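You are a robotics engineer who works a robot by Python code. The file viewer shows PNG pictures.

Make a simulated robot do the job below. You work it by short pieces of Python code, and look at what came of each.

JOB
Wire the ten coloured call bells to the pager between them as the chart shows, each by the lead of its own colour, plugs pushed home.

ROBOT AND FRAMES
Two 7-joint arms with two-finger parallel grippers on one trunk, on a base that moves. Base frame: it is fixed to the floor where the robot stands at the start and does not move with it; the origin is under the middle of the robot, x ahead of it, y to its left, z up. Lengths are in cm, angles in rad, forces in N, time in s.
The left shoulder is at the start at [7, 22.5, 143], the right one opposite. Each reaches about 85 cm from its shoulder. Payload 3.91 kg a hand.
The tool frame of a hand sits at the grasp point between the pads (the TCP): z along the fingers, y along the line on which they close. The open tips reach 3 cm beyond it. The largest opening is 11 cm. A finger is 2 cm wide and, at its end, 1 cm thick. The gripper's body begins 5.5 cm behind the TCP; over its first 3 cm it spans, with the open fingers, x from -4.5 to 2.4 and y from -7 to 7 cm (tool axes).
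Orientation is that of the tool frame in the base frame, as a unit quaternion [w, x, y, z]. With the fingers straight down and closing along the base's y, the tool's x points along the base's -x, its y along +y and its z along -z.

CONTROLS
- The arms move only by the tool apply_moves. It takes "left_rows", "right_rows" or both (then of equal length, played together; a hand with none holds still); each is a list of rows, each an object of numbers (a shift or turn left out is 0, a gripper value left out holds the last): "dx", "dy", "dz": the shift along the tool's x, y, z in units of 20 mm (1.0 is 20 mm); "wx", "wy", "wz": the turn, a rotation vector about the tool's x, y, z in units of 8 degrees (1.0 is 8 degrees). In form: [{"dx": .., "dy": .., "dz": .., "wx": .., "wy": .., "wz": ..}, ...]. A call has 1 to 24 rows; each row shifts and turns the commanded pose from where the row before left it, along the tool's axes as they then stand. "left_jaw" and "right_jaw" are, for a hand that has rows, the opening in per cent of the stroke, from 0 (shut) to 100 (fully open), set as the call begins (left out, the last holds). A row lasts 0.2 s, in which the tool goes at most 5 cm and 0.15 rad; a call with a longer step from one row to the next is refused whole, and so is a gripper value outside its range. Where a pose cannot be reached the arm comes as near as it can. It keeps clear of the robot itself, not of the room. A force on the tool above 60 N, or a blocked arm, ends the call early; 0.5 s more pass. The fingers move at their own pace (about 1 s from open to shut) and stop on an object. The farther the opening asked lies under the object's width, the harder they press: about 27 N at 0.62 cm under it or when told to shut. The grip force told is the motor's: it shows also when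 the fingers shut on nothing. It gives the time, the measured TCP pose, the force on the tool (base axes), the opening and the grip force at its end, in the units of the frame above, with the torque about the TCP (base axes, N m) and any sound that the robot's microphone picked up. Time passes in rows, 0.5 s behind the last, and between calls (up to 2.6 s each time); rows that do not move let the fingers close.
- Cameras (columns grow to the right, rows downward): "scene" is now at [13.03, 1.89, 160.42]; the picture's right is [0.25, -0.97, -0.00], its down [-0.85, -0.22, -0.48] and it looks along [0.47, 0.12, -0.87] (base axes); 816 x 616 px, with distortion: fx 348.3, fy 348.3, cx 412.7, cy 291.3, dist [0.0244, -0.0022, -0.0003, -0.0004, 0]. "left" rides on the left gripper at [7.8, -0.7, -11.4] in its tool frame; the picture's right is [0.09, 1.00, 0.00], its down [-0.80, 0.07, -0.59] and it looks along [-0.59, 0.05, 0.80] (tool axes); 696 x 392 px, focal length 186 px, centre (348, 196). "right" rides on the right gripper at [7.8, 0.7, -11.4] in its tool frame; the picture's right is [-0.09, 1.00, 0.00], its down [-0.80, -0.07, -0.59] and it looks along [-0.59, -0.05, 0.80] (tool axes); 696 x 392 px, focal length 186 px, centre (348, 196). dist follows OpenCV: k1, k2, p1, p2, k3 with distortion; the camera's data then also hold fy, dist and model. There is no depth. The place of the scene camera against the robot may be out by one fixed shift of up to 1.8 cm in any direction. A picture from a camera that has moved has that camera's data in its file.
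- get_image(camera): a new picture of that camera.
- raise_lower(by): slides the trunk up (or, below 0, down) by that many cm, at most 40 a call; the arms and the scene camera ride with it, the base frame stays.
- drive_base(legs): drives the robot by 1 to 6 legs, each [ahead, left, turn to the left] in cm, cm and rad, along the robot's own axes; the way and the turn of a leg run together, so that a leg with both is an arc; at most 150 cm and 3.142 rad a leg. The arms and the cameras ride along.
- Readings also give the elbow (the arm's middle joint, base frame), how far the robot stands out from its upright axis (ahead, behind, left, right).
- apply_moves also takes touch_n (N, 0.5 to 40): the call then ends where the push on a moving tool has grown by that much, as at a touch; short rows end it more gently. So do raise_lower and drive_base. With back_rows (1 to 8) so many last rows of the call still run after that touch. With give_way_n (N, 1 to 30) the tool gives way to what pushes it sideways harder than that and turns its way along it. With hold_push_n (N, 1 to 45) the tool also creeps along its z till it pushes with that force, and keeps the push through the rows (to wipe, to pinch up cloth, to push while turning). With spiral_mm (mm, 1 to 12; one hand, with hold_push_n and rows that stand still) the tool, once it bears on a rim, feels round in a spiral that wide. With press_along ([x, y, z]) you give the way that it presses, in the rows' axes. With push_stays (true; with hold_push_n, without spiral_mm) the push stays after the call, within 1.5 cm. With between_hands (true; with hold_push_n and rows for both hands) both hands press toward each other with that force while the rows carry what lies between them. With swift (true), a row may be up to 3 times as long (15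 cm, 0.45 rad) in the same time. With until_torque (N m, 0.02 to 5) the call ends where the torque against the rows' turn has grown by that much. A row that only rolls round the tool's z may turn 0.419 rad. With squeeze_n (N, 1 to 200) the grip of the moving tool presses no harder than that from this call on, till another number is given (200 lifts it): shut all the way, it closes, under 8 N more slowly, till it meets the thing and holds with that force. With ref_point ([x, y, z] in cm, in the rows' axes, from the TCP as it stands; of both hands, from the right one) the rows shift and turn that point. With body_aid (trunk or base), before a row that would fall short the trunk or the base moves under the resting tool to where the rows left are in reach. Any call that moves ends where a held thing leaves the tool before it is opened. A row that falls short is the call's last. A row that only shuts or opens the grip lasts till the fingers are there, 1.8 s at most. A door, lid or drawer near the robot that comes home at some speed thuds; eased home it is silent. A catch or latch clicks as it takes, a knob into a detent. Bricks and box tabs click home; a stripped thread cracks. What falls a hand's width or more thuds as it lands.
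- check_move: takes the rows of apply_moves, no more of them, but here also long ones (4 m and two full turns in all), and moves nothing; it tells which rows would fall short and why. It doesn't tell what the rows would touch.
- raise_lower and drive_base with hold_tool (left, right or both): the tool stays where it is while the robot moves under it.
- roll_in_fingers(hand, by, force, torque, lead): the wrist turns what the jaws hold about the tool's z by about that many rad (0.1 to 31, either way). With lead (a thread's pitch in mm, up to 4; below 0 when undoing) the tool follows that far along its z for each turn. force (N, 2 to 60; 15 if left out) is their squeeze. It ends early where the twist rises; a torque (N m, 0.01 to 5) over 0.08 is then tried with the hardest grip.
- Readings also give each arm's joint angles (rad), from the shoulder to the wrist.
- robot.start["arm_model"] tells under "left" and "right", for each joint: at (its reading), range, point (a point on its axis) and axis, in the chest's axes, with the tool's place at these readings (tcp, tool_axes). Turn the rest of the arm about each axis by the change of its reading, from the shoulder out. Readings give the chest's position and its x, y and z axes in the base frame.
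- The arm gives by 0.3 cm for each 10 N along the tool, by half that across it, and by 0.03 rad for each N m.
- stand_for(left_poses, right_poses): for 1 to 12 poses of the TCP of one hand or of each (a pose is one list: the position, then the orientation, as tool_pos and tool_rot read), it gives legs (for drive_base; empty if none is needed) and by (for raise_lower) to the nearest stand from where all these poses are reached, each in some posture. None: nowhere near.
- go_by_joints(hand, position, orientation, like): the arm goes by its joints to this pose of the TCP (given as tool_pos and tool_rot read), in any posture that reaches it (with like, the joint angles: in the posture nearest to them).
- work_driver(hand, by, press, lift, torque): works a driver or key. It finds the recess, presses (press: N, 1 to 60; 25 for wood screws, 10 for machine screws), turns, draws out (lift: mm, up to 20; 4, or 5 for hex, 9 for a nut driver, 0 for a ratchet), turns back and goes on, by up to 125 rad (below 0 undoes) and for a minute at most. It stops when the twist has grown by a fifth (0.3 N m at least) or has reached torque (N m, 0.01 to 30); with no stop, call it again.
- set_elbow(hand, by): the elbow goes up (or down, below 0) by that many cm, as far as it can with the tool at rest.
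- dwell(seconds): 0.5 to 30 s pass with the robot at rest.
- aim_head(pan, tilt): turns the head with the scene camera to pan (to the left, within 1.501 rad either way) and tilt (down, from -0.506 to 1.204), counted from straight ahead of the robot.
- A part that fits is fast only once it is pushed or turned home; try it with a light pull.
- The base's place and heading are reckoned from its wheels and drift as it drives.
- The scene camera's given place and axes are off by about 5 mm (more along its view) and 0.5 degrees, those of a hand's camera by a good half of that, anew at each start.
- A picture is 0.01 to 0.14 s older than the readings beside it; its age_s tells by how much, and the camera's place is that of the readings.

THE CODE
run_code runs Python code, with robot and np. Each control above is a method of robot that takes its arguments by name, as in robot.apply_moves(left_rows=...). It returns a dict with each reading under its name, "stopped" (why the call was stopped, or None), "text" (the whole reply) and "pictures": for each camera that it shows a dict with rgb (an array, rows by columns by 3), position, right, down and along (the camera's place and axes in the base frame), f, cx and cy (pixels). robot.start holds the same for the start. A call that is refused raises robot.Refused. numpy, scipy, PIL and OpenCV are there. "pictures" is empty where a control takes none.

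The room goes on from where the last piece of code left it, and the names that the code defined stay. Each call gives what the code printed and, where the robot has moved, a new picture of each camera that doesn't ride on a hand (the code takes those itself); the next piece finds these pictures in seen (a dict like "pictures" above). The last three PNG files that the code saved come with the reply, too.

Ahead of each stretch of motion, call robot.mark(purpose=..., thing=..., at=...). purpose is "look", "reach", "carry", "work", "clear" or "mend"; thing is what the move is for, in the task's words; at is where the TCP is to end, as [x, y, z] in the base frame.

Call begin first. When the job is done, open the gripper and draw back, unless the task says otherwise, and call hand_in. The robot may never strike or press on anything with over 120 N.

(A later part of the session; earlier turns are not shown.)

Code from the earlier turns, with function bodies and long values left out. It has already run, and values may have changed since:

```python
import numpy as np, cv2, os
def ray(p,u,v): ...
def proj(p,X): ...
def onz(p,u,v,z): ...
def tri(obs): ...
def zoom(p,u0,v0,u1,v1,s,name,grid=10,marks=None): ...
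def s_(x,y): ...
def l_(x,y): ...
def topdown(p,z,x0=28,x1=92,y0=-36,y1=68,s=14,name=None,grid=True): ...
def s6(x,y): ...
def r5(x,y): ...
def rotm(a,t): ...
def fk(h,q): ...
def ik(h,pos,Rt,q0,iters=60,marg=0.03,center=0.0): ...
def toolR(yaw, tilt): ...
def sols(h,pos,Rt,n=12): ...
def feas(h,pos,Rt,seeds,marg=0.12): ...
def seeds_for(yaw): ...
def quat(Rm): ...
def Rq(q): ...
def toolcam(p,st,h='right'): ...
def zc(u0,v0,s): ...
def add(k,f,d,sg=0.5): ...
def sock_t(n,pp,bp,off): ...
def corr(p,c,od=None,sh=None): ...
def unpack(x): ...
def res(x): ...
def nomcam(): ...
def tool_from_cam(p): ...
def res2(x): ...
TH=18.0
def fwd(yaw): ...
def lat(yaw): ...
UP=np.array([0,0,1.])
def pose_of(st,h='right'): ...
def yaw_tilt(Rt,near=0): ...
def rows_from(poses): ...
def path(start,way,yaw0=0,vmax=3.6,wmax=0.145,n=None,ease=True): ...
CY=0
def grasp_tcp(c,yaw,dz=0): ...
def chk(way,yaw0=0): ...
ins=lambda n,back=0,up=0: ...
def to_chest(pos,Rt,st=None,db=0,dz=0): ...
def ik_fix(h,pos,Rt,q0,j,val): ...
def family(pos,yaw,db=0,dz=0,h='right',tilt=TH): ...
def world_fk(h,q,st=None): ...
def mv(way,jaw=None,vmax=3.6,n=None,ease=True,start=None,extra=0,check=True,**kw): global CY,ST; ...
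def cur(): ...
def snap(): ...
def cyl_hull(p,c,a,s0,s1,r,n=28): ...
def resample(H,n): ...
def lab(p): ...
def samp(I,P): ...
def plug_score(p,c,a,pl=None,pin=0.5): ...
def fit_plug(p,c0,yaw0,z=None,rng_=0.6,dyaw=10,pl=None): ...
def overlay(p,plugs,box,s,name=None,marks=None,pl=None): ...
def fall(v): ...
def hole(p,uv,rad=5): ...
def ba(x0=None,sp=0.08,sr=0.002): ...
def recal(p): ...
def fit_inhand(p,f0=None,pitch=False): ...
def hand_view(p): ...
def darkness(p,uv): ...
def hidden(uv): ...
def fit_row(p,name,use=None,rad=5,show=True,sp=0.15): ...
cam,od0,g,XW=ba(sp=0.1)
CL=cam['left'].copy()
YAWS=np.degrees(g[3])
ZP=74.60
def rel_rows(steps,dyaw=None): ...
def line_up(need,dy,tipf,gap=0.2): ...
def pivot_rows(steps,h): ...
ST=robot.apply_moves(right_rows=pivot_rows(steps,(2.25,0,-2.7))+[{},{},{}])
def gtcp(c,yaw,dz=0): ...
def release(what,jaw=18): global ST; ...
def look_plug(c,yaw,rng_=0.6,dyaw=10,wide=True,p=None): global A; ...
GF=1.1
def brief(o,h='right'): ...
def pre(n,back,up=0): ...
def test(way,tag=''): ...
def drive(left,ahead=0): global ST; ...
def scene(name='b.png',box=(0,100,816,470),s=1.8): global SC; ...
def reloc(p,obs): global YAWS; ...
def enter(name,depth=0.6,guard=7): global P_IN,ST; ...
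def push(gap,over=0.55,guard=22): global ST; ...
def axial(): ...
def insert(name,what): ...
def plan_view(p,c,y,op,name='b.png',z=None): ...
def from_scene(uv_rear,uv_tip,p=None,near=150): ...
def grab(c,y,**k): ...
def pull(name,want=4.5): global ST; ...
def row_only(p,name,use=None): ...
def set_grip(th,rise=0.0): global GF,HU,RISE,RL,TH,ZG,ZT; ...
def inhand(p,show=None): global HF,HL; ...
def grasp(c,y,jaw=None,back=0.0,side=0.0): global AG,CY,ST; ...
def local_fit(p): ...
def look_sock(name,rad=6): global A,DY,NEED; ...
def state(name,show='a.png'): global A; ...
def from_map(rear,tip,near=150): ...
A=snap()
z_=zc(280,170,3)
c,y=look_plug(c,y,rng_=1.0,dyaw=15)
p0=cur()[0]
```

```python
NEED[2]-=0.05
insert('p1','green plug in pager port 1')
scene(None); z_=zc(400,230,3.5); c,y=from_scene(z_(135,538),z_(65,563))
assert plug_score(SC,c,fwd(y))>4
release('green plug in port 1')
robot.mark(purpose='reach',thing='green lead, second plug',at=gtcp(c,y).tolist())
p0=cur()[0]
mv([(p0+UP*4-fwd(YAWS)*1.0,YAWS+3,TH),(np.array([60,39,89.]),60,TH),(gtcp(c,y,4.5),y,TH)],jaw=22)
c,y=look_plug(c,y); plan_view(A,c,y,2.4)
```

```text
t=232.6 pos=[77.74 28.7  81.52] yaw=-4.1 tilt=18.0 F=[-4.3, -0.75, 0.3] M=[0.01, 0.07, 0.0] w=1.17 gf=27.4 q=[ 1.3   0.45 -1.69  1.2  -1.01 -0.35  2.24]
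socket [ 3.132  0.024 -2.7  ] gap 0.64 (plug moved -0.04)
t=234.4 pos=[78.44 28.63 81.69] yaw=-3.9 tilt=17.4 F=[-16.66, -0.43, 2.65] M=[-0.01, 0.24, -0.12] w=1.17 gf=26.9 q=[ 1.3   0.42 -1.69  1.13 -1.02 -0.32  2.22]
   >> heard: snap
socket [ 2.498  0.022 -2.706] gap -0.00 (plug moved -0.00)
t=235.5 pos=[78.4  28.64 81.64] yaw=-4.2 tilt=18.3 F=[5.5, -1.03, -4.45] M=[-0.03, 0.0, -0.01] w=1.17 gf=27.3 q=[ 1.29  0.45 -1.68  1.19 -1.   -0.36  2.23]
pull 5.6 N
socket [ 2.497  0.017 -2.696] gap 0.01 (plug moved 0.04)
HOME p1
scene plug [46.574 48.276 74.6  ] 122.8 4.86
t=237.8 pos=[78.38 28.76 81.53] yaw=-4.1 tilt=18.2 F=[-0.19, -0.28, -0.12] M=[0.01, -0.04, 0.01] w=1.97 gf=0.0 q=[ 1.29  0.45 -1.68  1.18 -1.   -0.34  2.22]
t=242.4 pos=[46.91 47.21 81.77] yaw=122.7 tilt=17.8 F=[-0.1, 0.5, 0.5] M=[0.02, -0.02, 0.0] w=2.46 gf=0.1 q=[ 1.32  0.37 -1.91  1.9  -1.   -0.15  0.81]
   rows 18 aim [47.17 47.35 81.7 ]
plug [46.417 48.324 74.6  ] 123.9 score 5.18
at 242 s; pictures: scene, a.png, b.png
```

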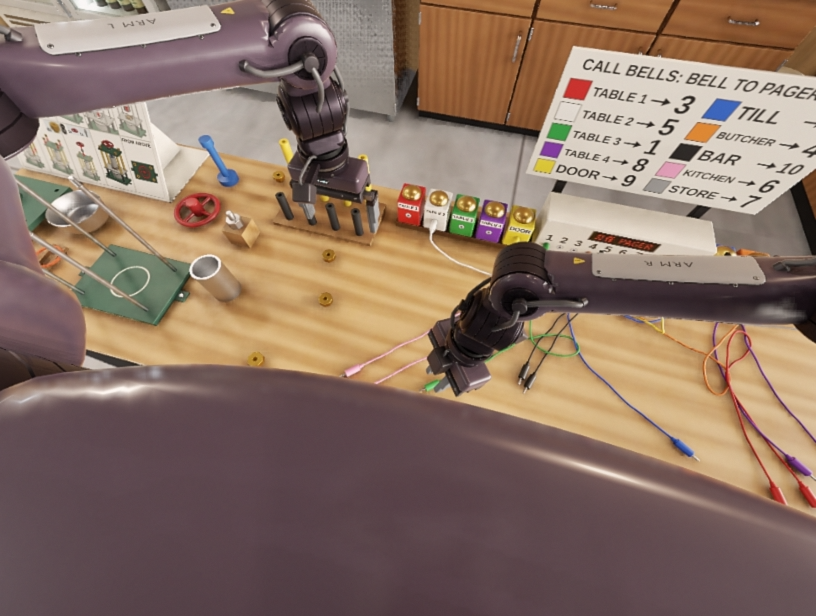

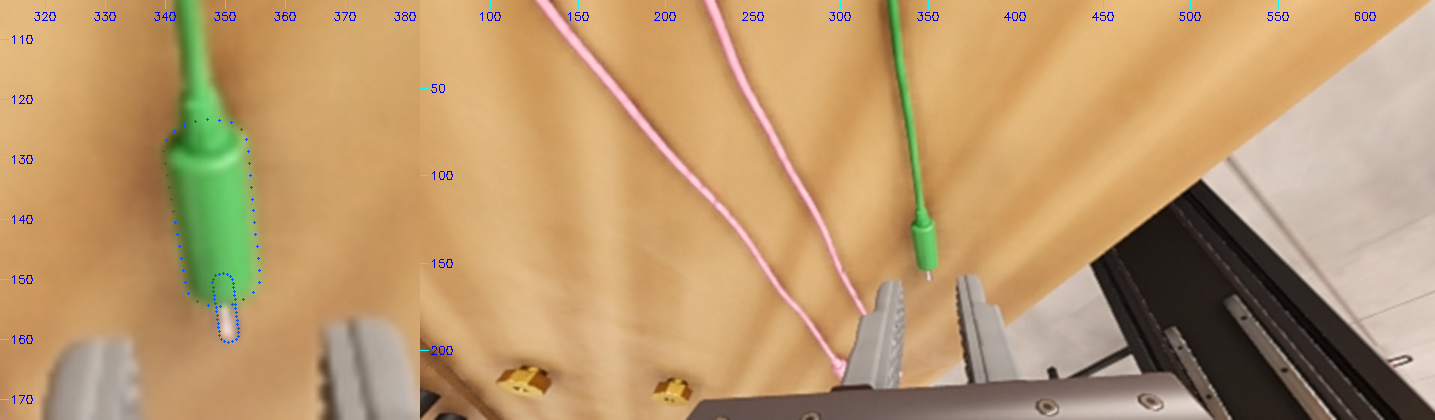

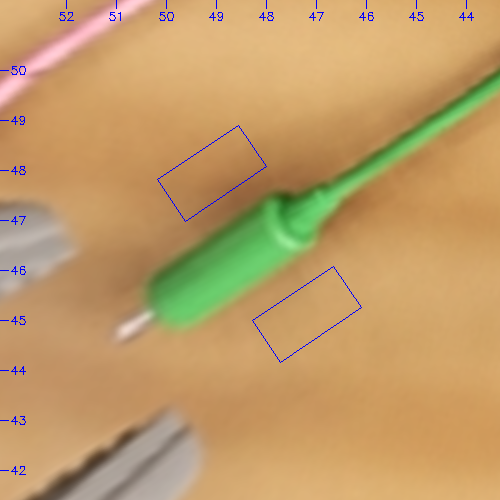

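```python
grab(c,y); PRESS=ST['right_mean force'][2]
robot.mark(purpose='carry',thing='green plug to the green bell (TABLE 3)',at=pre('green',-1.3).tolist())
p0=cur()[0]
mv([(p0+[2.0,-2.0,6],CY-10,TH),(np.array([61,42,90.]),60,TH),(pre('green',2.5,3.5)-lat(YAWS)*0.5,YAWS+5,TH),(pre('green',1.2),YAWS,TH)])
look_sock('green')
scene('b.png',(400,230,700,440),3.5);
```

```text
t=245.6 pos=[47.01 47.4  77.21] yaw=124.2 tilt=18.1 F=[-0.4, -1.1, 1.3] M=[-0.05, 0.02, 0.02] w=2.49 gf=0.6 q=[ 1.26  0.33 -1.98  1.79 -0.91 -0.17  0.7 ]
   >> stopped in row 10 (right hand): the force on the tool changed by as much as was asked; the commanded pose now lies on the row's line, as far along as 
z 77.18 between fingers [ 1.102  0.033 -2.6  ] -0.5 4.74
t=246.4 pos=[47.01 47.44 77.23] yaw=124.2 tilt=18.1 F=[-0.12, -0.23, 0.2] M=[0.01, 0.0, 0.01] w=1.18 gf=26.8 q=[ 1.26  0.33 -1.98  1.79 -0.91 -0.17  0.7 ]
in hand [ 1.104  0.045 -2.71 ] -0.0 4.8
t=250.5 pos=[77.41 47.82 81.71] yaw=-4.3 tilt=18.2 F=[-0.5, -0.7, -0.7] M=[0.01, 0.0, 0.04] w=1.18 gf=26.6 q=[ 1.25 -0.06 -1.64  0.84 -1.09 -0.44  2.39]
   rows 18 aim [77.47 47.94 81.51]
plug ahead now 1.14, at grasp 1.10
holes {'red': 0.0, 'green': 0.0, 'purple': 0.1, 'p2': 0.0, 'p3': 0.0}
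hole in hand frame [ 4.897  0.115 -2.822] shift from map [-0.084 -0.034  0.052 -0.001 -0.   ] row yaw -0.04
need [ 1.143  0.115 -0.112] yaw -0.04
at 250 s; pictures: scene, a.png, b.png
```

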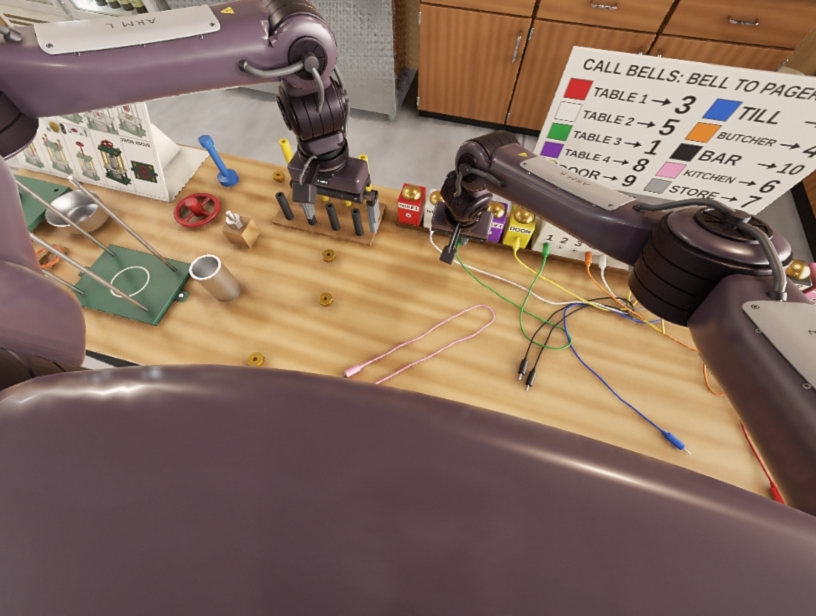

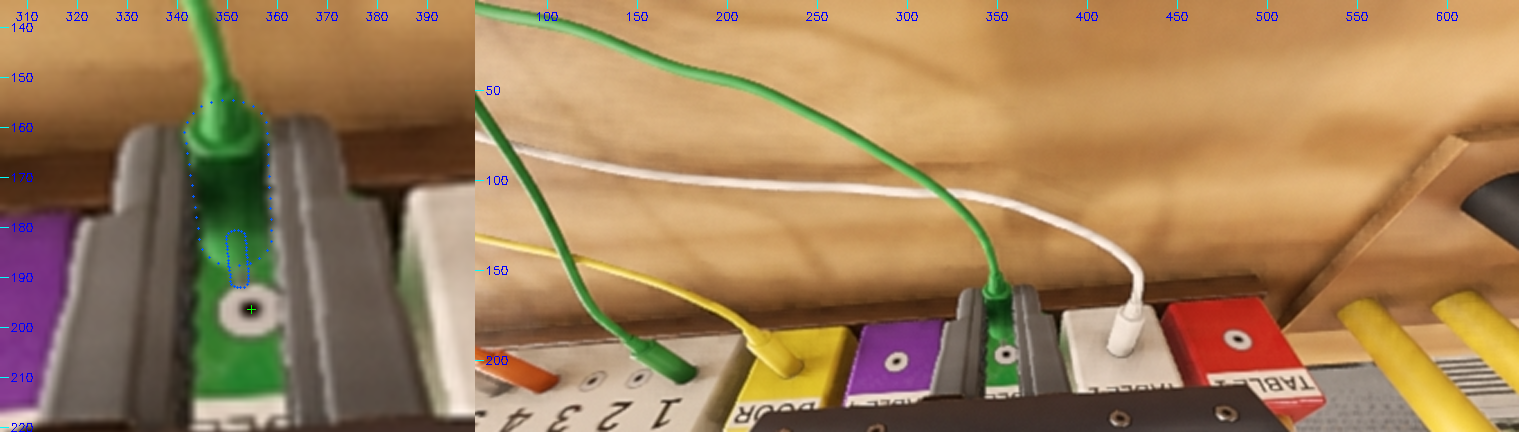

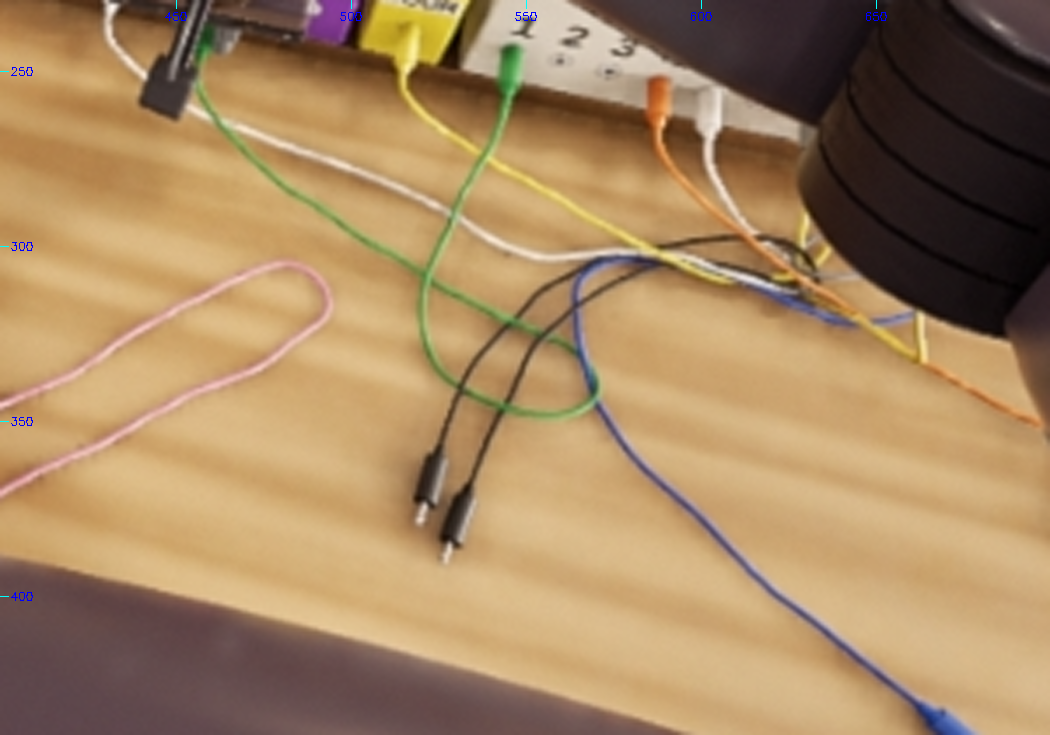

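```python
insert('green','green plug in the green bell')
scene(None); z_=zc(400,230,3.5)
K1=from_scene(z_(468,490),z_(446,562)); K2=from_scene(z_(438,452),z_(420,524))
release('green plug in the green bell')
c,y=K1
robot.mark(purpose='reach',thing='black lead, first plug',at=gtcp(c,y).tolist())
p0=cur()[0]
mv([(p0+UP*4-fwd(YAWS)*1.0,YAWS+3,TH),(np.array([64,36,88.]),80,TH),(gtcp(c,y,4.5),y,TH)],jaw=18)
c,y=look_plug(c,y,rng_=0.4); plan_view(A,c,y,2.0)
```

```text
t=252.6 pos=[79.2  47.86 81.56] yaw=-4.2 tilt=18.2 F=[-4.13, -1.71, 3.17] M=[-0.04, -0.01, -0.08] w=1.18 gf=27.3 q=[ 1.26 -0.13 -1.65  0.68 -1.07 -0.39  2.31]
socket [ 3.149  0.016 -2.671] gap 0.74 (plug moved 0.04)
t=254.4 pos=[79.92 47.72 81.53] yaw=-4.2 tilt=17.3 F=[-19.19, -2.75, 5.59] M=[-0.08, 0.25, -0.09] w=1.18 gf=27.0 q=[ 1.26 -0.19 -1.64  0.56 -1.06 -0.35  2.24]
   >> heard: snap
socket [ 2.474  0.004 -2.682] gap 0.05 (plug moved -0.00)
t=255.5 pos=[79.84 47.72 81.53] yaw=-4.4 tilt=18.4 F=[3.87, -1.97, -0.36] M=[-0.04, -0.04, -0.02] w=1.18 gf=26.6 q=[ 1.25 -0.13 -1.64  0.66 -1.06 -0.4   2.29]
pull 4.0 N
socket [ 2.482 -0.001 -2.672] gap 0.07 (plug moved -0.04)
HOME green
scene plug [51.613 29.808 74.6  ] 164.4 4.29
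scene plug [53.502 31.387 74.6  ] 167.5 4.39
t=257.9 pos=[79.74 47.58 81.49] yaw=-4.3 tilt=18.3 F=[-0.08, -0.09, 0.33] M=[-0.01, 0.03, -0.01] w=1.98 gf=0.0 q=[ 1.25 -0.13 -1.64  0.66 -1.06 -0.4   2.29]
t=263.5 pos=[52.26 29.87 81.77] yaw=164.1 tilt=18.2 F=[0.3, -0.7, 1.0] M=[0.0, 0.0, 0.03] w=1.98 gf=0.0 q=[ 1.49  0.63 -2.06  1.79 -1.14  0.14 -0.24]
   rows 23 aim [52.67 29.51 81.7 ]
plug [51.309 29.949 74.6  ] 162.8 score 4.26
at 264 s; pictures: scene, a.png, b.png
```

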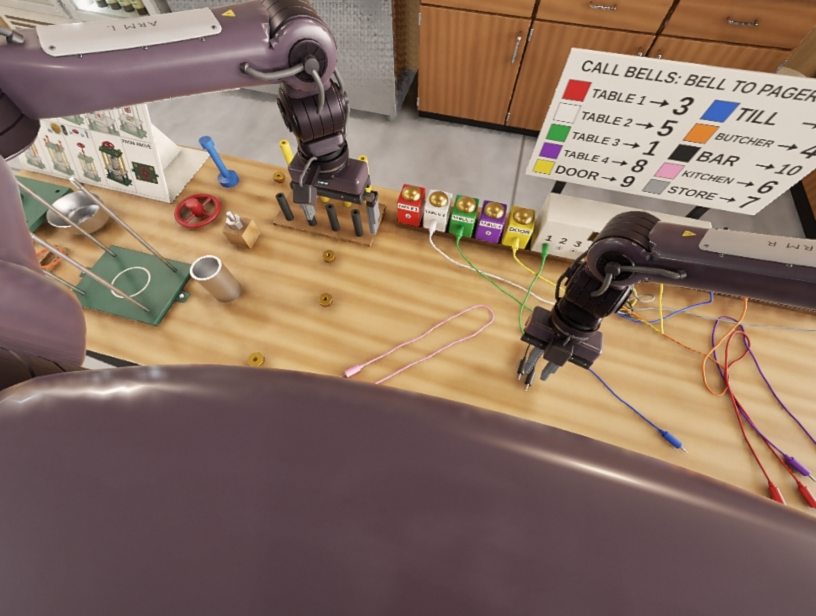

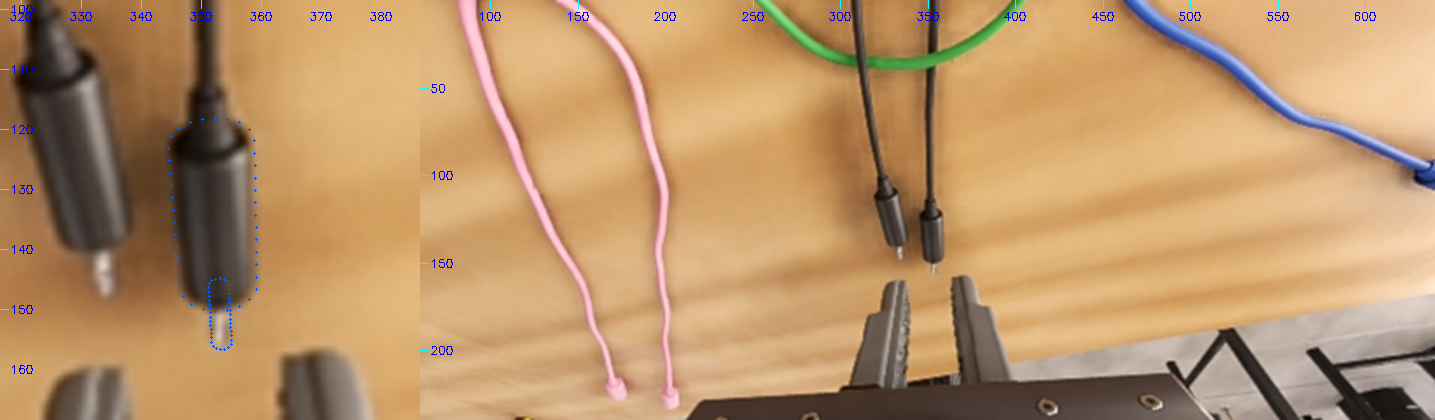

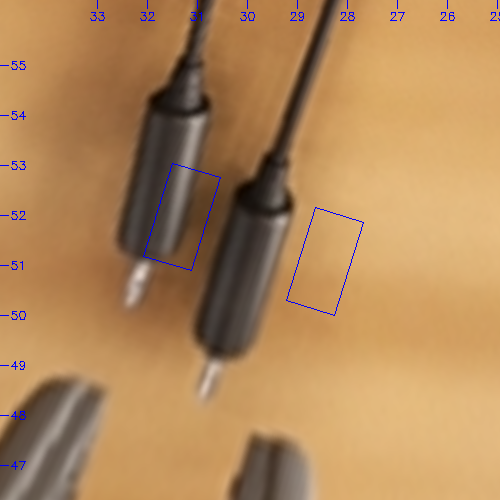

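```python
cn,yn,sn=fit_plug(A,(52.9,31.6),170,rng_=0.5,dyaw=10); print(cn,yn,sn)
d=cn-c; print('neighbour ahead %.2f left %.2f'%(d@fwd(y),d@lat(y)))
# lateral distance of the axes at the finger's low corner
pf=c-1.1*fwd(y); tt=(pf-cn)@fwd(yn); sep=((cn+tt*fwd(yn))-pf)@lat(y); print('sep',sep)
sg=np.sign(sep); off=-sg*(1.5-abs(sep)/2)
t,Rt=A['tool']; t=np.array([t[0],t[1],(t[2]+cur()[0][2])/2]); tg=gtcp(c,y); g1=tg+off*lat(y); g1[2]=ZT+1.1
ps=path((t,Rt),[(g1+UP*1.0,y,TH),(g1,y,TH)],yaw0=CY,vmax=0.8,ease=True)
ST=robot.apply_moves(right_rows=rows_from(ps),touch_n=2.5); CY=y; brief(ST)
p=snap(); zoom(p,300,125,400,205,6,'b.png')
if not ST['stopped']:
    st=[(0,-off*0.4,0),(0,-off*0.8,0),(0,-off,-0.05),(0,-off,-0.4),(0,-off,-0.7)]+[(0,-off,-0.7-0.12*k) for k in range(1,8)]
    ST=robot.apply_moves(right_rows=rel_rows(st),right_jaw=23,touch_n=2.5); brief(ST)
    p=snap(); print((p['tool'][0][2]+cur()[0][2])/2)
    H=hand_view(p); c2,y2,s=fit_plug(H,(GF,0),0,z=-2.6,rng_=0.4,dyaw=5); print(c2,y2,s); overlay(H,[(c2,fwd(y2))],(300,125,400,205),6,'a.png')
```

```text
[53.157 31.488 74.6  ] 166.11577742946872 4.062999725341797
neighbour ahead -1.31 left -2.02
sep -1.9983981061750469
t=265.4 pos=[52.23 28.94 78.35] yaw=163.0 tilt=18.0 F=[0.5, 0.8, 0.5] M=[0.0, 0.0, -0.01] w=1.98 gf=0.2 q=[ 1.43  0.62 -2.08  1.71 -1.08  0.1  -0.28]
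t=266.6 pos=[52.45 28.91 78.26] yaw=163.3 tilt=18.2 F=[0.5, 0.0, 1.0] M=[0.05, 0.01, 0.01] w=2.56 gf=0.1 q=[ 1.42  0.63 -2.08  1.71 -1.07  0.11 -0.29]
   >> stopped in row 2 (right hand): the force on the tool changed by as much as was asked; the commanded pose now lies on the row's line, as far along as t
78.2359927078004
[ 0.33  -0.559 -2.6  ] -5.388609908618776 3.5560505390167236
at 267 s; pictures: scene, b.png, a.png
```

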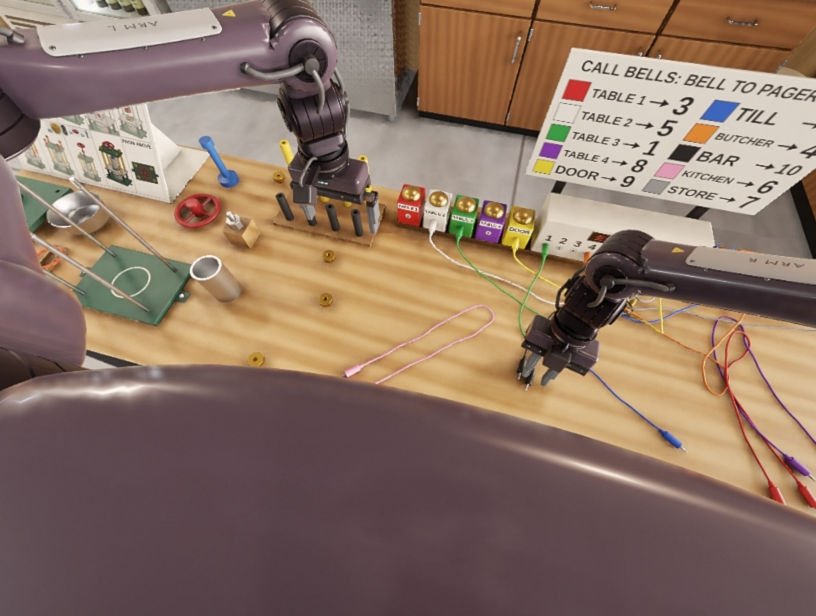

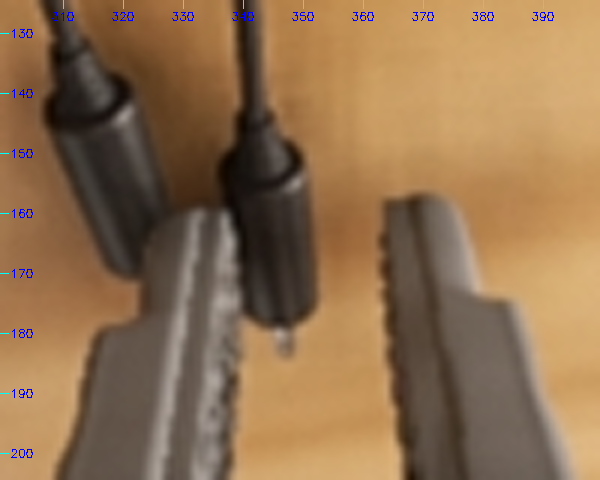

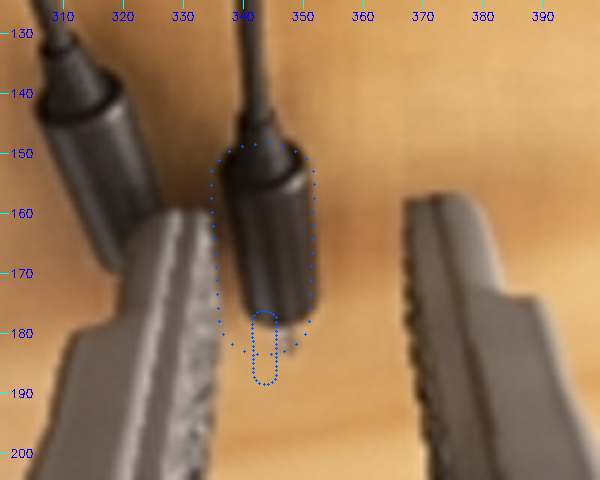

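```python
H=hand_view(p); zz=-(78.24-ZP+0.05)
ct,yt,s=fit_plug(H,(1.2,-0.6),0,z=zz,rng_=0.4,dyaw=5); cn,yn,s2=fit_plug(H,(0,-2.6),4,z=zz,rng_=0.4,dyaw=5); print(ct,yt,s,cn,yn,s2)
overlay(H,[(ct,fwd(yt)),(cn,fwd(yn))],(300,125,400,205),6,'b.png')
pin=cn+fwd(yn)*2.3; print('pin',pin,'room',(ct[1]-0.65)-(pin[1]+0.175),'finger spans',-ST['right_width']/2,-ST['right_width']/2-1)
```

```text
[ 1.072 -0.49  -3.69 ] -0.14959361097226612 4.03607177734375 [-0.221 -2.573 -3.69 ] 5.432314663000071 3.452355146408081
pin [ 2.068 -2.355 -3.69 ] room 1.0407625072331033 finger spans -1.28 -2.2800000000000002
at 267 s; pictures: b.png
```

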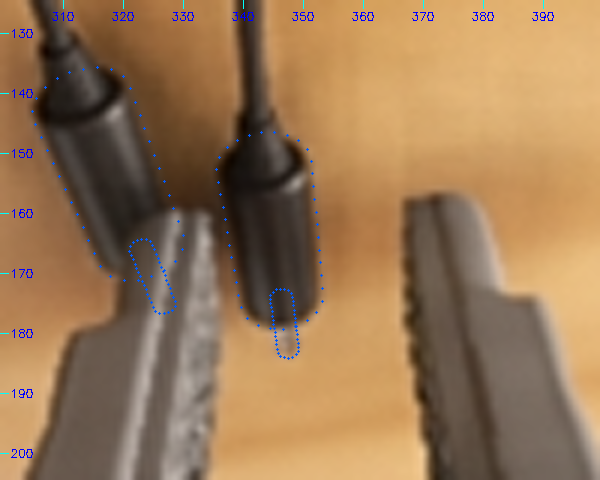

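```python
robot.mark(purpose='reach',thing='black lead, first plug',at=gtcp(c,y).tolist())
st=[(0.2,0.05,0.3),(1.4,0.05,0.45),(2.7,0.05,0.3),(3.1,0.05,-0.3),(3.0,0.05,-0.8),(2.6,0.05,-0.85)]+[(f,0.05,-0.85) for f in (2.1,1.6,1.1,0.6,0.2)]+[(-0.03,-0.2,-0.85),(-0.03,-0.42,-0.88)]+[(-0.03,-0.42,-0.88-0.12*k) for k in range(1,7)]
ST=robot.apply_moves(right_rows=rel_rows(st),touch_n=2.5); brief(ST); print(len(st))
p=snap(); z=(p['tool'][0][2]+cur()[0][2])/2
H=hand_view(p); c2,y2,s=fit_plug(H,(GF,0),0,z=-2.6,rng_=0.4,dyaw=5); print(z,c2,y2,s); a=overlay(H,[(c2,fwd(y2))],(295,115,400,205),6,'a.png')
if abs(z-ZT)<0.2 and abs(c2[1])<0.4 and abs(c2[0]-GF)<0.4:
    ST=robot.apply_moves(right_rows=[{}],right_jaw=0); brief(ST); AG=snap(); inhand(AG,'b.png')
```

```text
t=271.1 pos=[52.64 29.3  77.33] yaw=163.2 tilt=18.2 F=[-0.7, -0.8, 0.4] M=[0.01, -0.02, 0.03] w=2.57 gf=0.1 q=[ 1.39  0.61 -2.07  1.67 -1.07  0.1  -0.3 ]
   >> stopped in row 16 (right hand): the force on the tool changed by as much as was asked; the commanded pose now lies on the row's line, as far along as 
19
77.27953849472064 [ 0.73 -0.03 -2.6 ] 0.5724258709593321 3.9030070304870605
t=271.8 pos=[52.64 29.3  77.29] yaw=163.2 tilt=18.2 F=[-0.22, -0.41, 0.2] M=[-0.02, -0.04, -0.02] w=1.2 gf=27.1 q=[ 1.39  0.6  -2.07  1.67 -1.07  0.1  -0.3 ]
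in hand [ 0.94   0.037 -2.71 ] 0.7 3.56
at 272 s; pictures: scene, a.png, b.png
```

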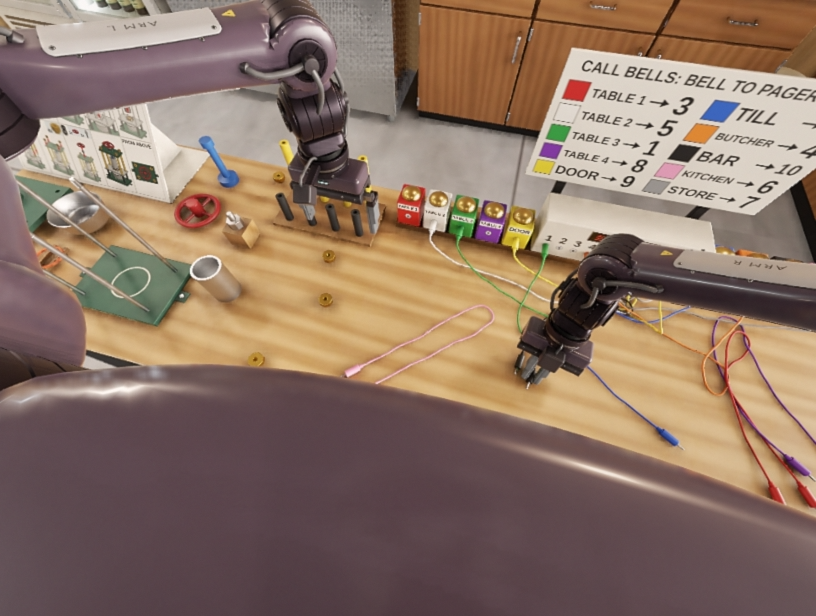

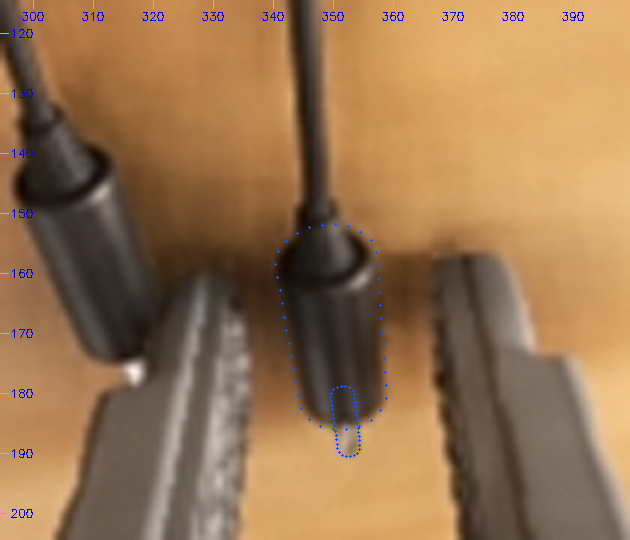

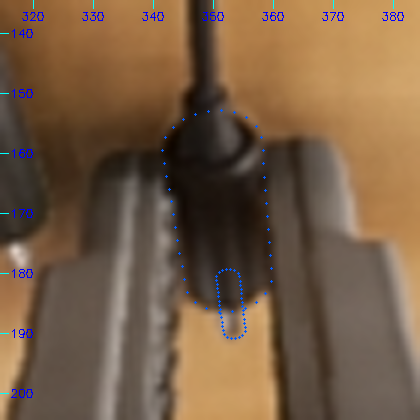

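```python
HU=2.75; inhand(AG)
robot.mark(purpose='carry',thing='black plug to pager port 10',at=pre('p10',-1.3).tolist())
p0=cur()[0]
mv([(p0+[1.5,-1.5,5.5],CY-12,TH),(np.array([62,16,88.]),75,TH),(pre('p10',2.5,4.0)+lat(YAWS)*0.7,YAWS+6,TH),(pre('p10',1.2),YAWS,TH)],extra=0)
look_sock('p10')
scene('b.png',(440,230,740,440),3.5);
```

```text
in hand [ 0.98   0.034 -2.75 ] 0.8 3.57
t=277.1 pos=[73.85  1.93 81.49] yaw=-4.5 tilt=18.2 F=[0.2, 0.6, -0.5] M=[0.08, 0.03, -0.02] w=1.17 gf=27.6 q=[ 1.28  0.96 -1.72  1.19 -0.84 -0.09  1.8 ]
   rows 23 aim [74.11  1.98 81.55]
plug ahead now 0.98, at grasp 0.98
holes {'p2': 0.0, 'p3': 0.0, 'p6': 0.0, 'p8': 0.0, 'p10': 0.0, 'black': 0.0, 'pink': 0.0}
hole in hand frame [ 5.155  0.043 -2.697] shift from map [ 0.033 -0.039  0.004 -0.     0.001] row yaw 0.39
need [1.526 0.043 0.053] yaw 0.39
at 277 s; pictures: scene, a.png, b.png
```

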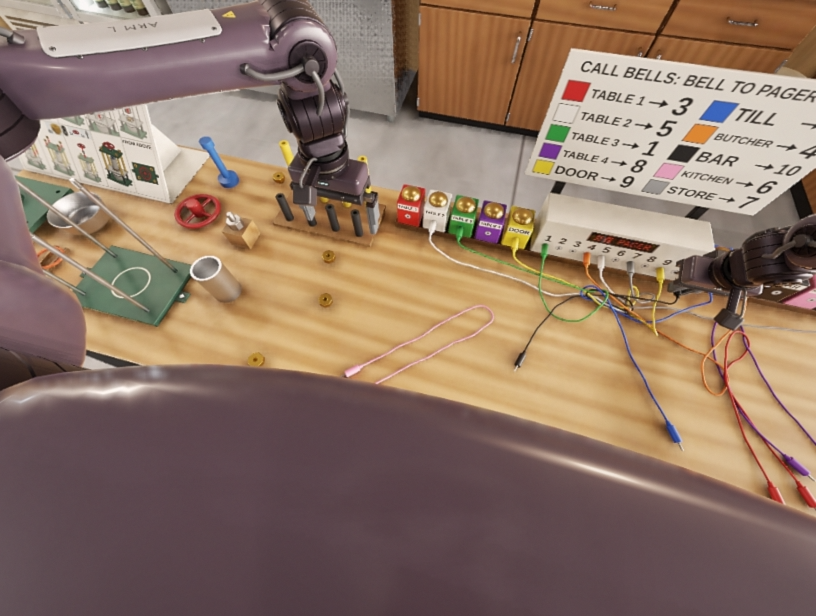

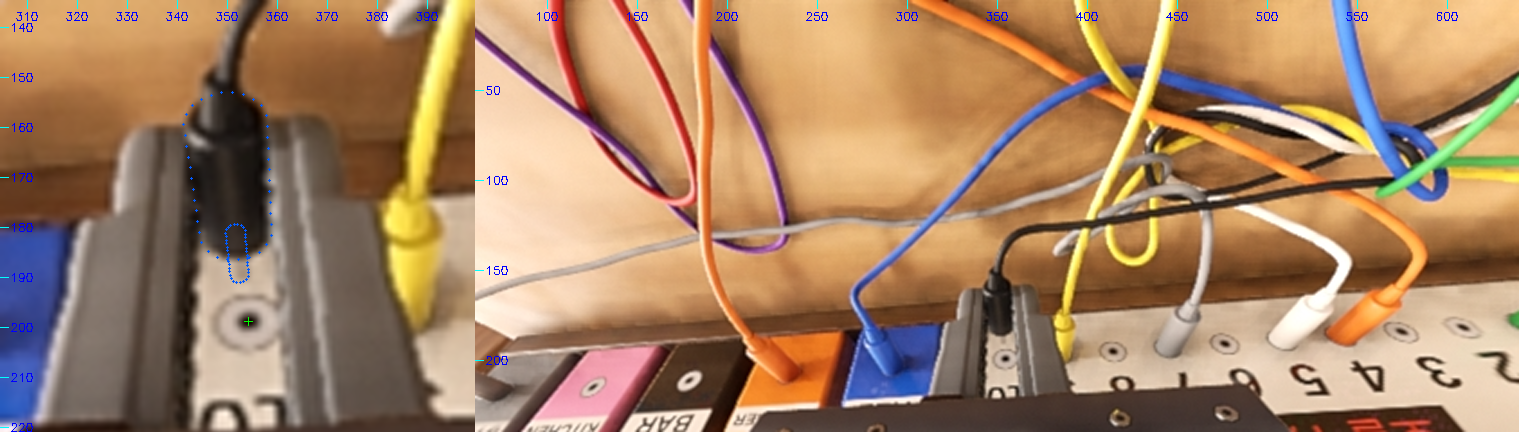

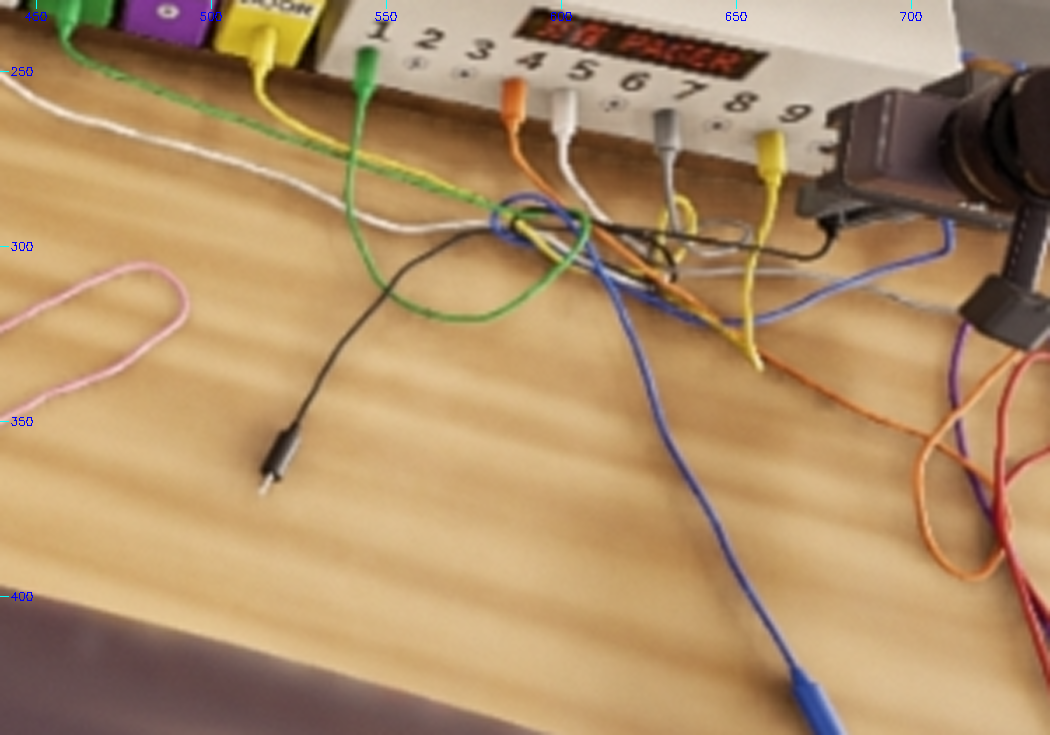

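```python
insert('p10','black plug in pager port 10')
scene('b.png',(520,250,690,345),8)
Lc=corr(robot.get_image(camera='left')['pictures']['left'],CL); zoom(Lc,0,40,220,200,5,'c.png',grid=20);
```

```text
t=279.3 pos=[76.15  1.8  81.57] yaw=-4.1 tilt=17.7 F=[-3.31, 0.93, -1.3] M=[0.04, 0.2, 0.02] w=1.17 gf=27.4 q=[ 1.29  0.87 -1.72  1.05 -0.86 -0.04  1.76]
socket [ 2.921  0.012 -2.68 ] gap 0.67 (plug moved -0.00)
t=281.1 pos=[76.7   1.72 81.46] yaw=-4.2 tilt=17.2 F=[-12.56, 3.27, 1.16] M=[0.09, 0.27, -0.01] w=1.17 gf=27.0 q=[ 1.29  0.83 -1.72  0.97 -0.88 -0.01  1.74]
   >> heard: snap
socket [ 2.253  0.007 -2.686] gap -0.01 (plug moved 0.04)
t=282.2 pos=[76.66  1.73 81.42] yaw=-4.2 tilt=18.1 F=[1.04, 0.07, -2.84] M=[0.02, 0.03, -0.06] w=1.17 gf=27.6 q=[ 1.28  0.86 -1.71  1.02 -0.86 -0.04  1.75]
pull 1.0 N
socket [ 2.252  0.001 -2.679] gap 0.00 (plug moved 0.04)
t=282.9 pos=[76.66  1.73 81.41] yaw=-4.2 tilt=18.2 F=[4.23, -0.23, -3.46] M=[0.03, 0.02, -0.04] w=1.17 gf=27.1 q=[ 1.28  0.86 -1.71  1.03 -0.85 -0.04  1.75]
pull 4.2 N
socket [ 2.254  0.001 -2.677] gap 0.01 (plug moved 0.04)
HOME p10
at 283 s; pictures: scene, a.png, b.png, c.png
```

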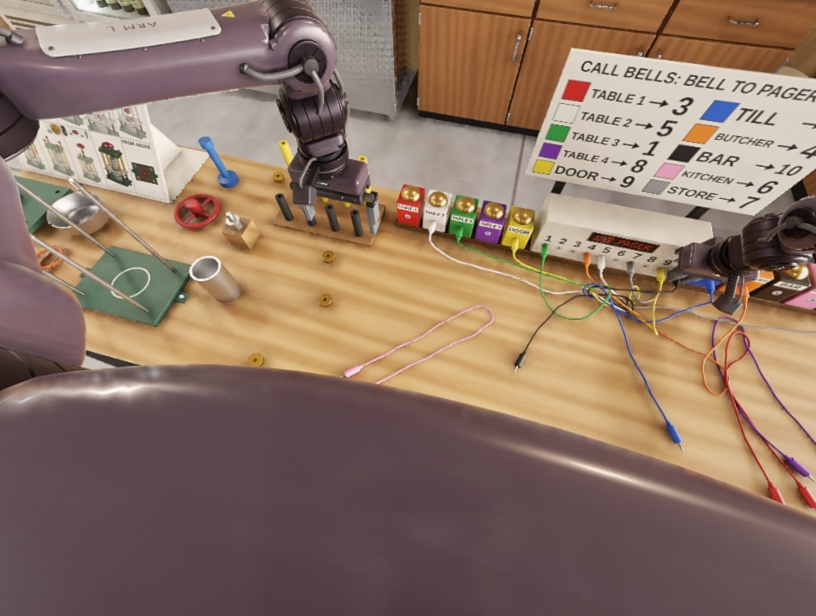

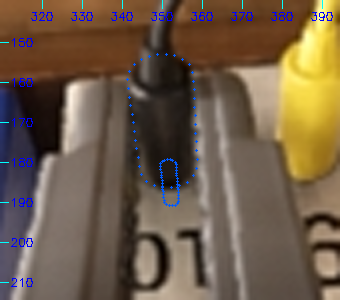

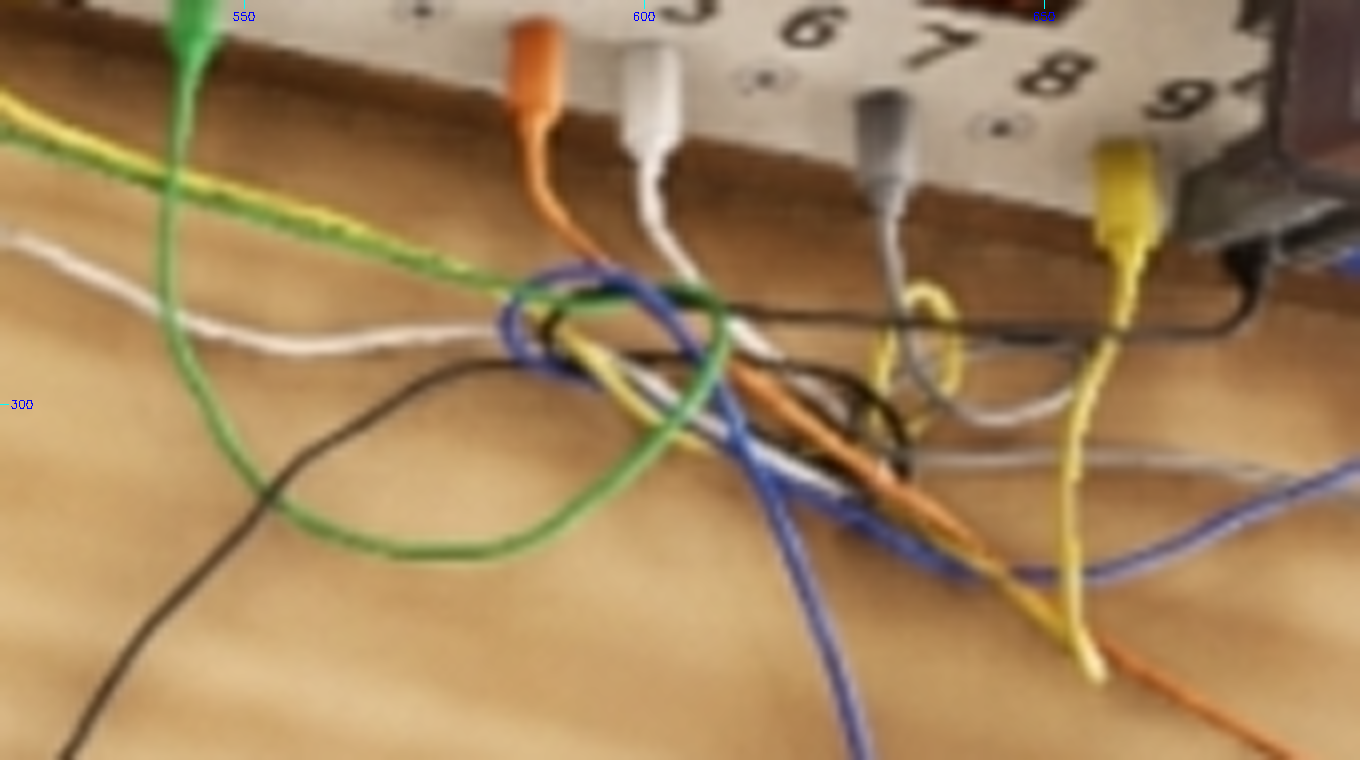

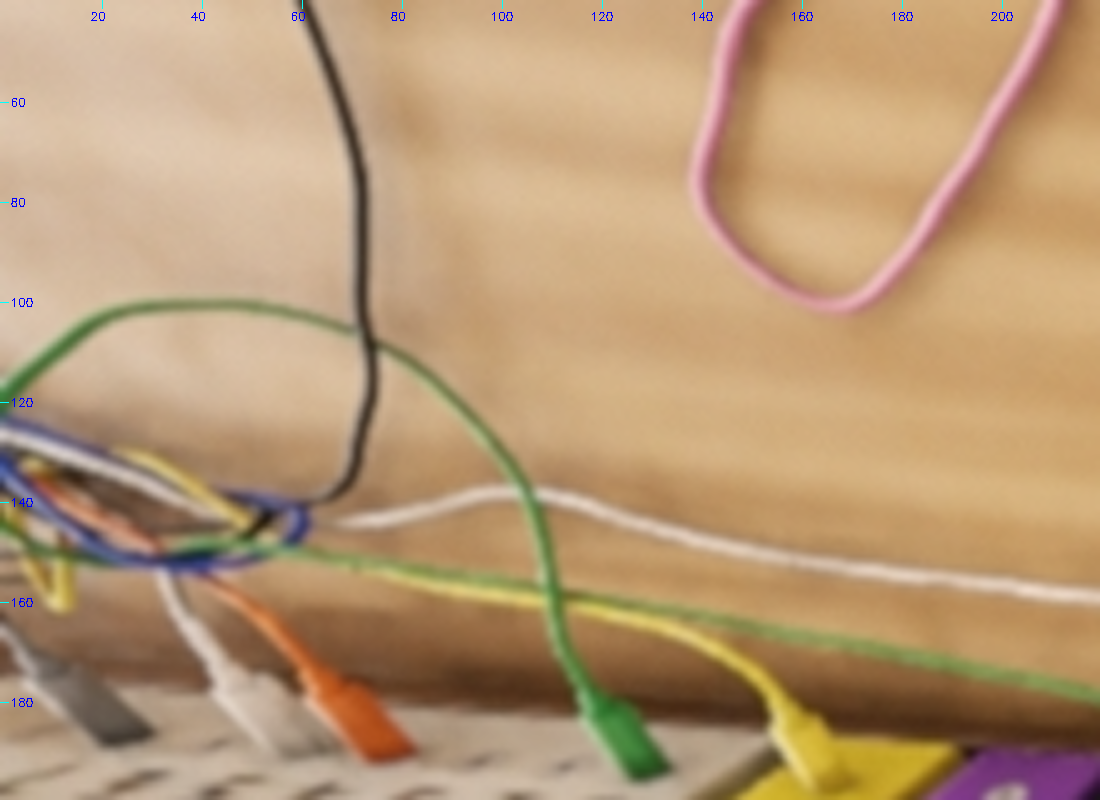

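```python
set_grip(18,0)
z_=zc(440,230,3.5); c,y=from_scene(z_(292,431),z_(262,492))
release('black plug in port 10')
robot.mark(purpose='reach',thing='black lead, second plug',at=gtcp(c,y).tolist())
p0=cur()[0]
mv([(p0+UP*4-fwd(YAWS)*0.8,YAWS+2,TH),(np.array([65,17,89.]),75,TH),(gtcp(c,y,4.5),y,TH)])
c,y=look_plug(c,y,rng_=0.5); plan_view(A,c,y,2.4)
```

```text
scene plug [54.91  31.712 74.6  ] 158.5 4.46
t=285.2 pos=[76.93  1.7  81.53] yaw=-4.2 tilt=18.1 F=[-0.25, 0.04, 0.35] M=[-0.04, 0.0, 0.02] w=1.96 gf=0.0 q=[ 1.28  0.85 -1.71  1.01 -0.86 -0.04  1.75]
t=290.2 pos=[55.35 31.25 81.48] yaw=158.5 tilt=18.0 F=[1.0, 1.0, -0.9] M=[0.0, -0.02, -0.02] w=1.96 gf=0.1 q=[ 1.46  0.57 -2.02  1.67 -1.13  0.17 -0.18]
   rows 22 aim [55.93 31.31 81.7 ]
plug [54.642 31.822 74.6  ] 157.0 score 4.51
at 290 s; pictures: scene, a.png, b.png
```

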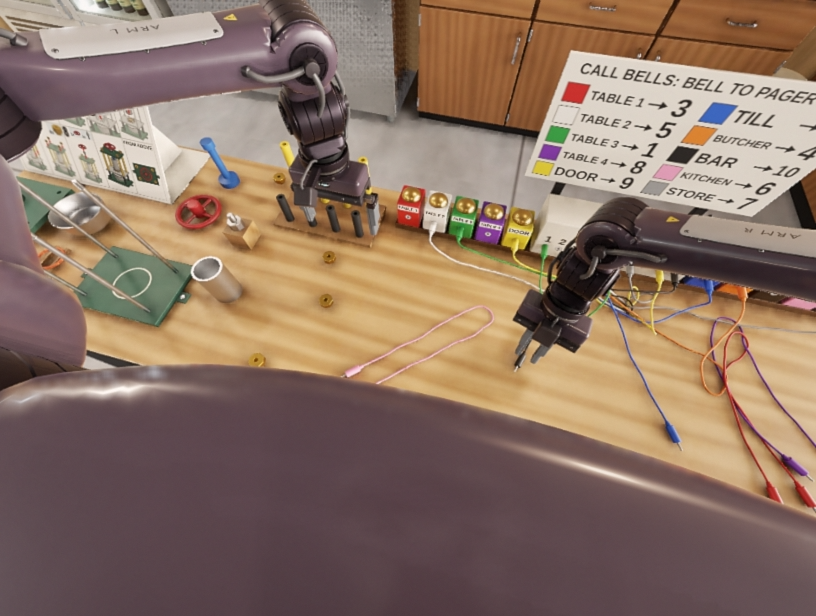

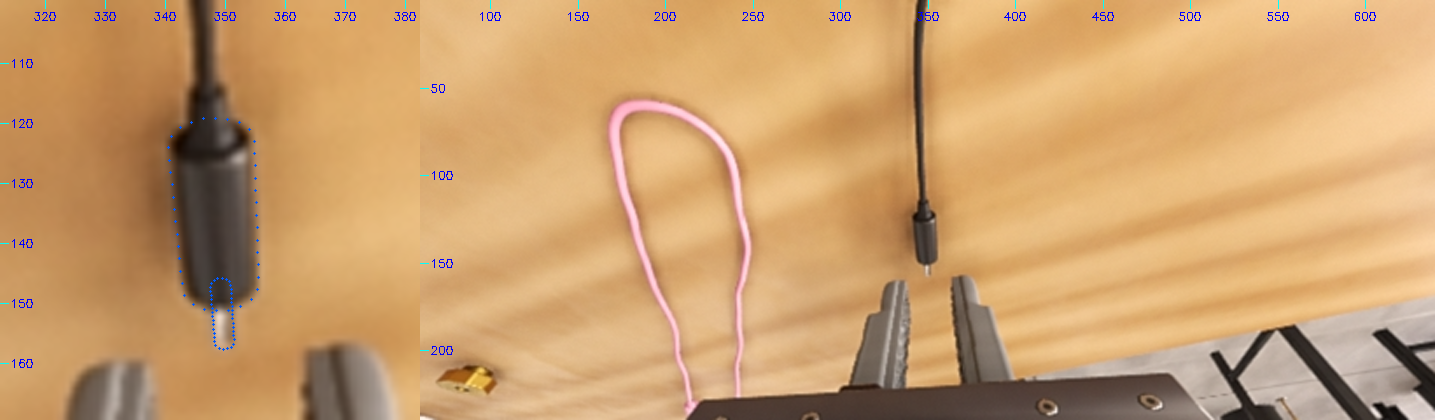

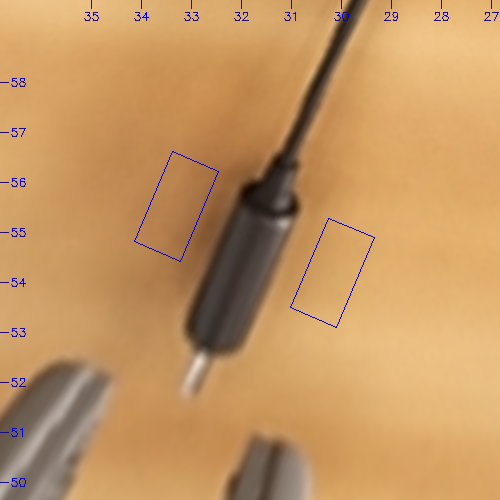

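```python
grab(c,y,jaw=22)
robot.mark(purpose='carry',thing='black plug to the black bell (BAR)',at=pre('black',-1.3).tolist())
p0=cur()[0]
mv([(p0+[1.0,-1.5,5.5],CY-15,TH),(np.array([59,25,86.]),70,TH),(np.array([62,21,86.]),2,TH)])
drive(-11.5)
scene('b.png',(380,200,760,440),3.5)
print({n:proj(SC,XW[n]).round(1) for n in ('red','purple','p2','p3','p6','p8','black','pink')})
```

```text
t=293.6 pos=[55.84 31.46 77.13] yaw=157.3 tilt=18.1 F=[-0.1, -0.6, -0.4] M=[0.0, 0.01, 0.03] w=2.36 gf=0.1 q=[ 1.37  0.52 -2.04  1.54 -1.07  0.15 -0.23]
   >> stopped in row 11 (right hand): the force on the tool changed by as much as was asked; the commanded pose now lies on the row's line, as far along as 
z 77.14 between fingers [ 1.031  0.173 -2.6  ] -0.7 3.93
t=294.9 pos=[55.72 31.36 77.27] yaw=157.5 tilt=18.2 F=[0.27, 0.45, 0.83] M=[0.04, -0.02, 0.03] w=1.16 gf=27.2 q=[ 1.37  0.52 -2.04  1.54 -1.07  0.15 -0.23]
in hand [ 1.19   0.057 -2.71 ] -0.9 3.62
t=300.0 pos=[61.9  20.93 85.81] yaw=1.7 tilt=17.9 F=[-0.4, -0.5, -0.4] M=[-0.02, 0.01, -0.03] w=1.15 gf=27.0 q=[ 1.26  1.05 -1.66  1.96 -1.03 -0.49  2.24]
   rows 20 aim [62. 21. 86.]
t=301.8 pos=[61.09  9.37 85.91] yaw=1.3 tilt=17.9 F=[-0.1, 0.3, 0.6] M=[0.0, -0.01, -0.01] w=1.15 gf=27.5 q=[ 1.26  1.06 -1.66  1.96 -1.03 -0.48  2.24]
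base [16.82, 36.12, -0.074] stopped None
{'red': array([361. , 207.4]), 'purple': array([438.2, 223.6]), 'p2': array([506.1, 237.8]), 'p3': array([519.4, 240.6]), 'p6': array([560.2, 249. ]), 'p8': array([588.2, 254.7]), 'black': array([712.7, 280.1]), 'pink': array([746.1, 286.8])}
at 302 s; pictures: scene, a.png, b.png
```

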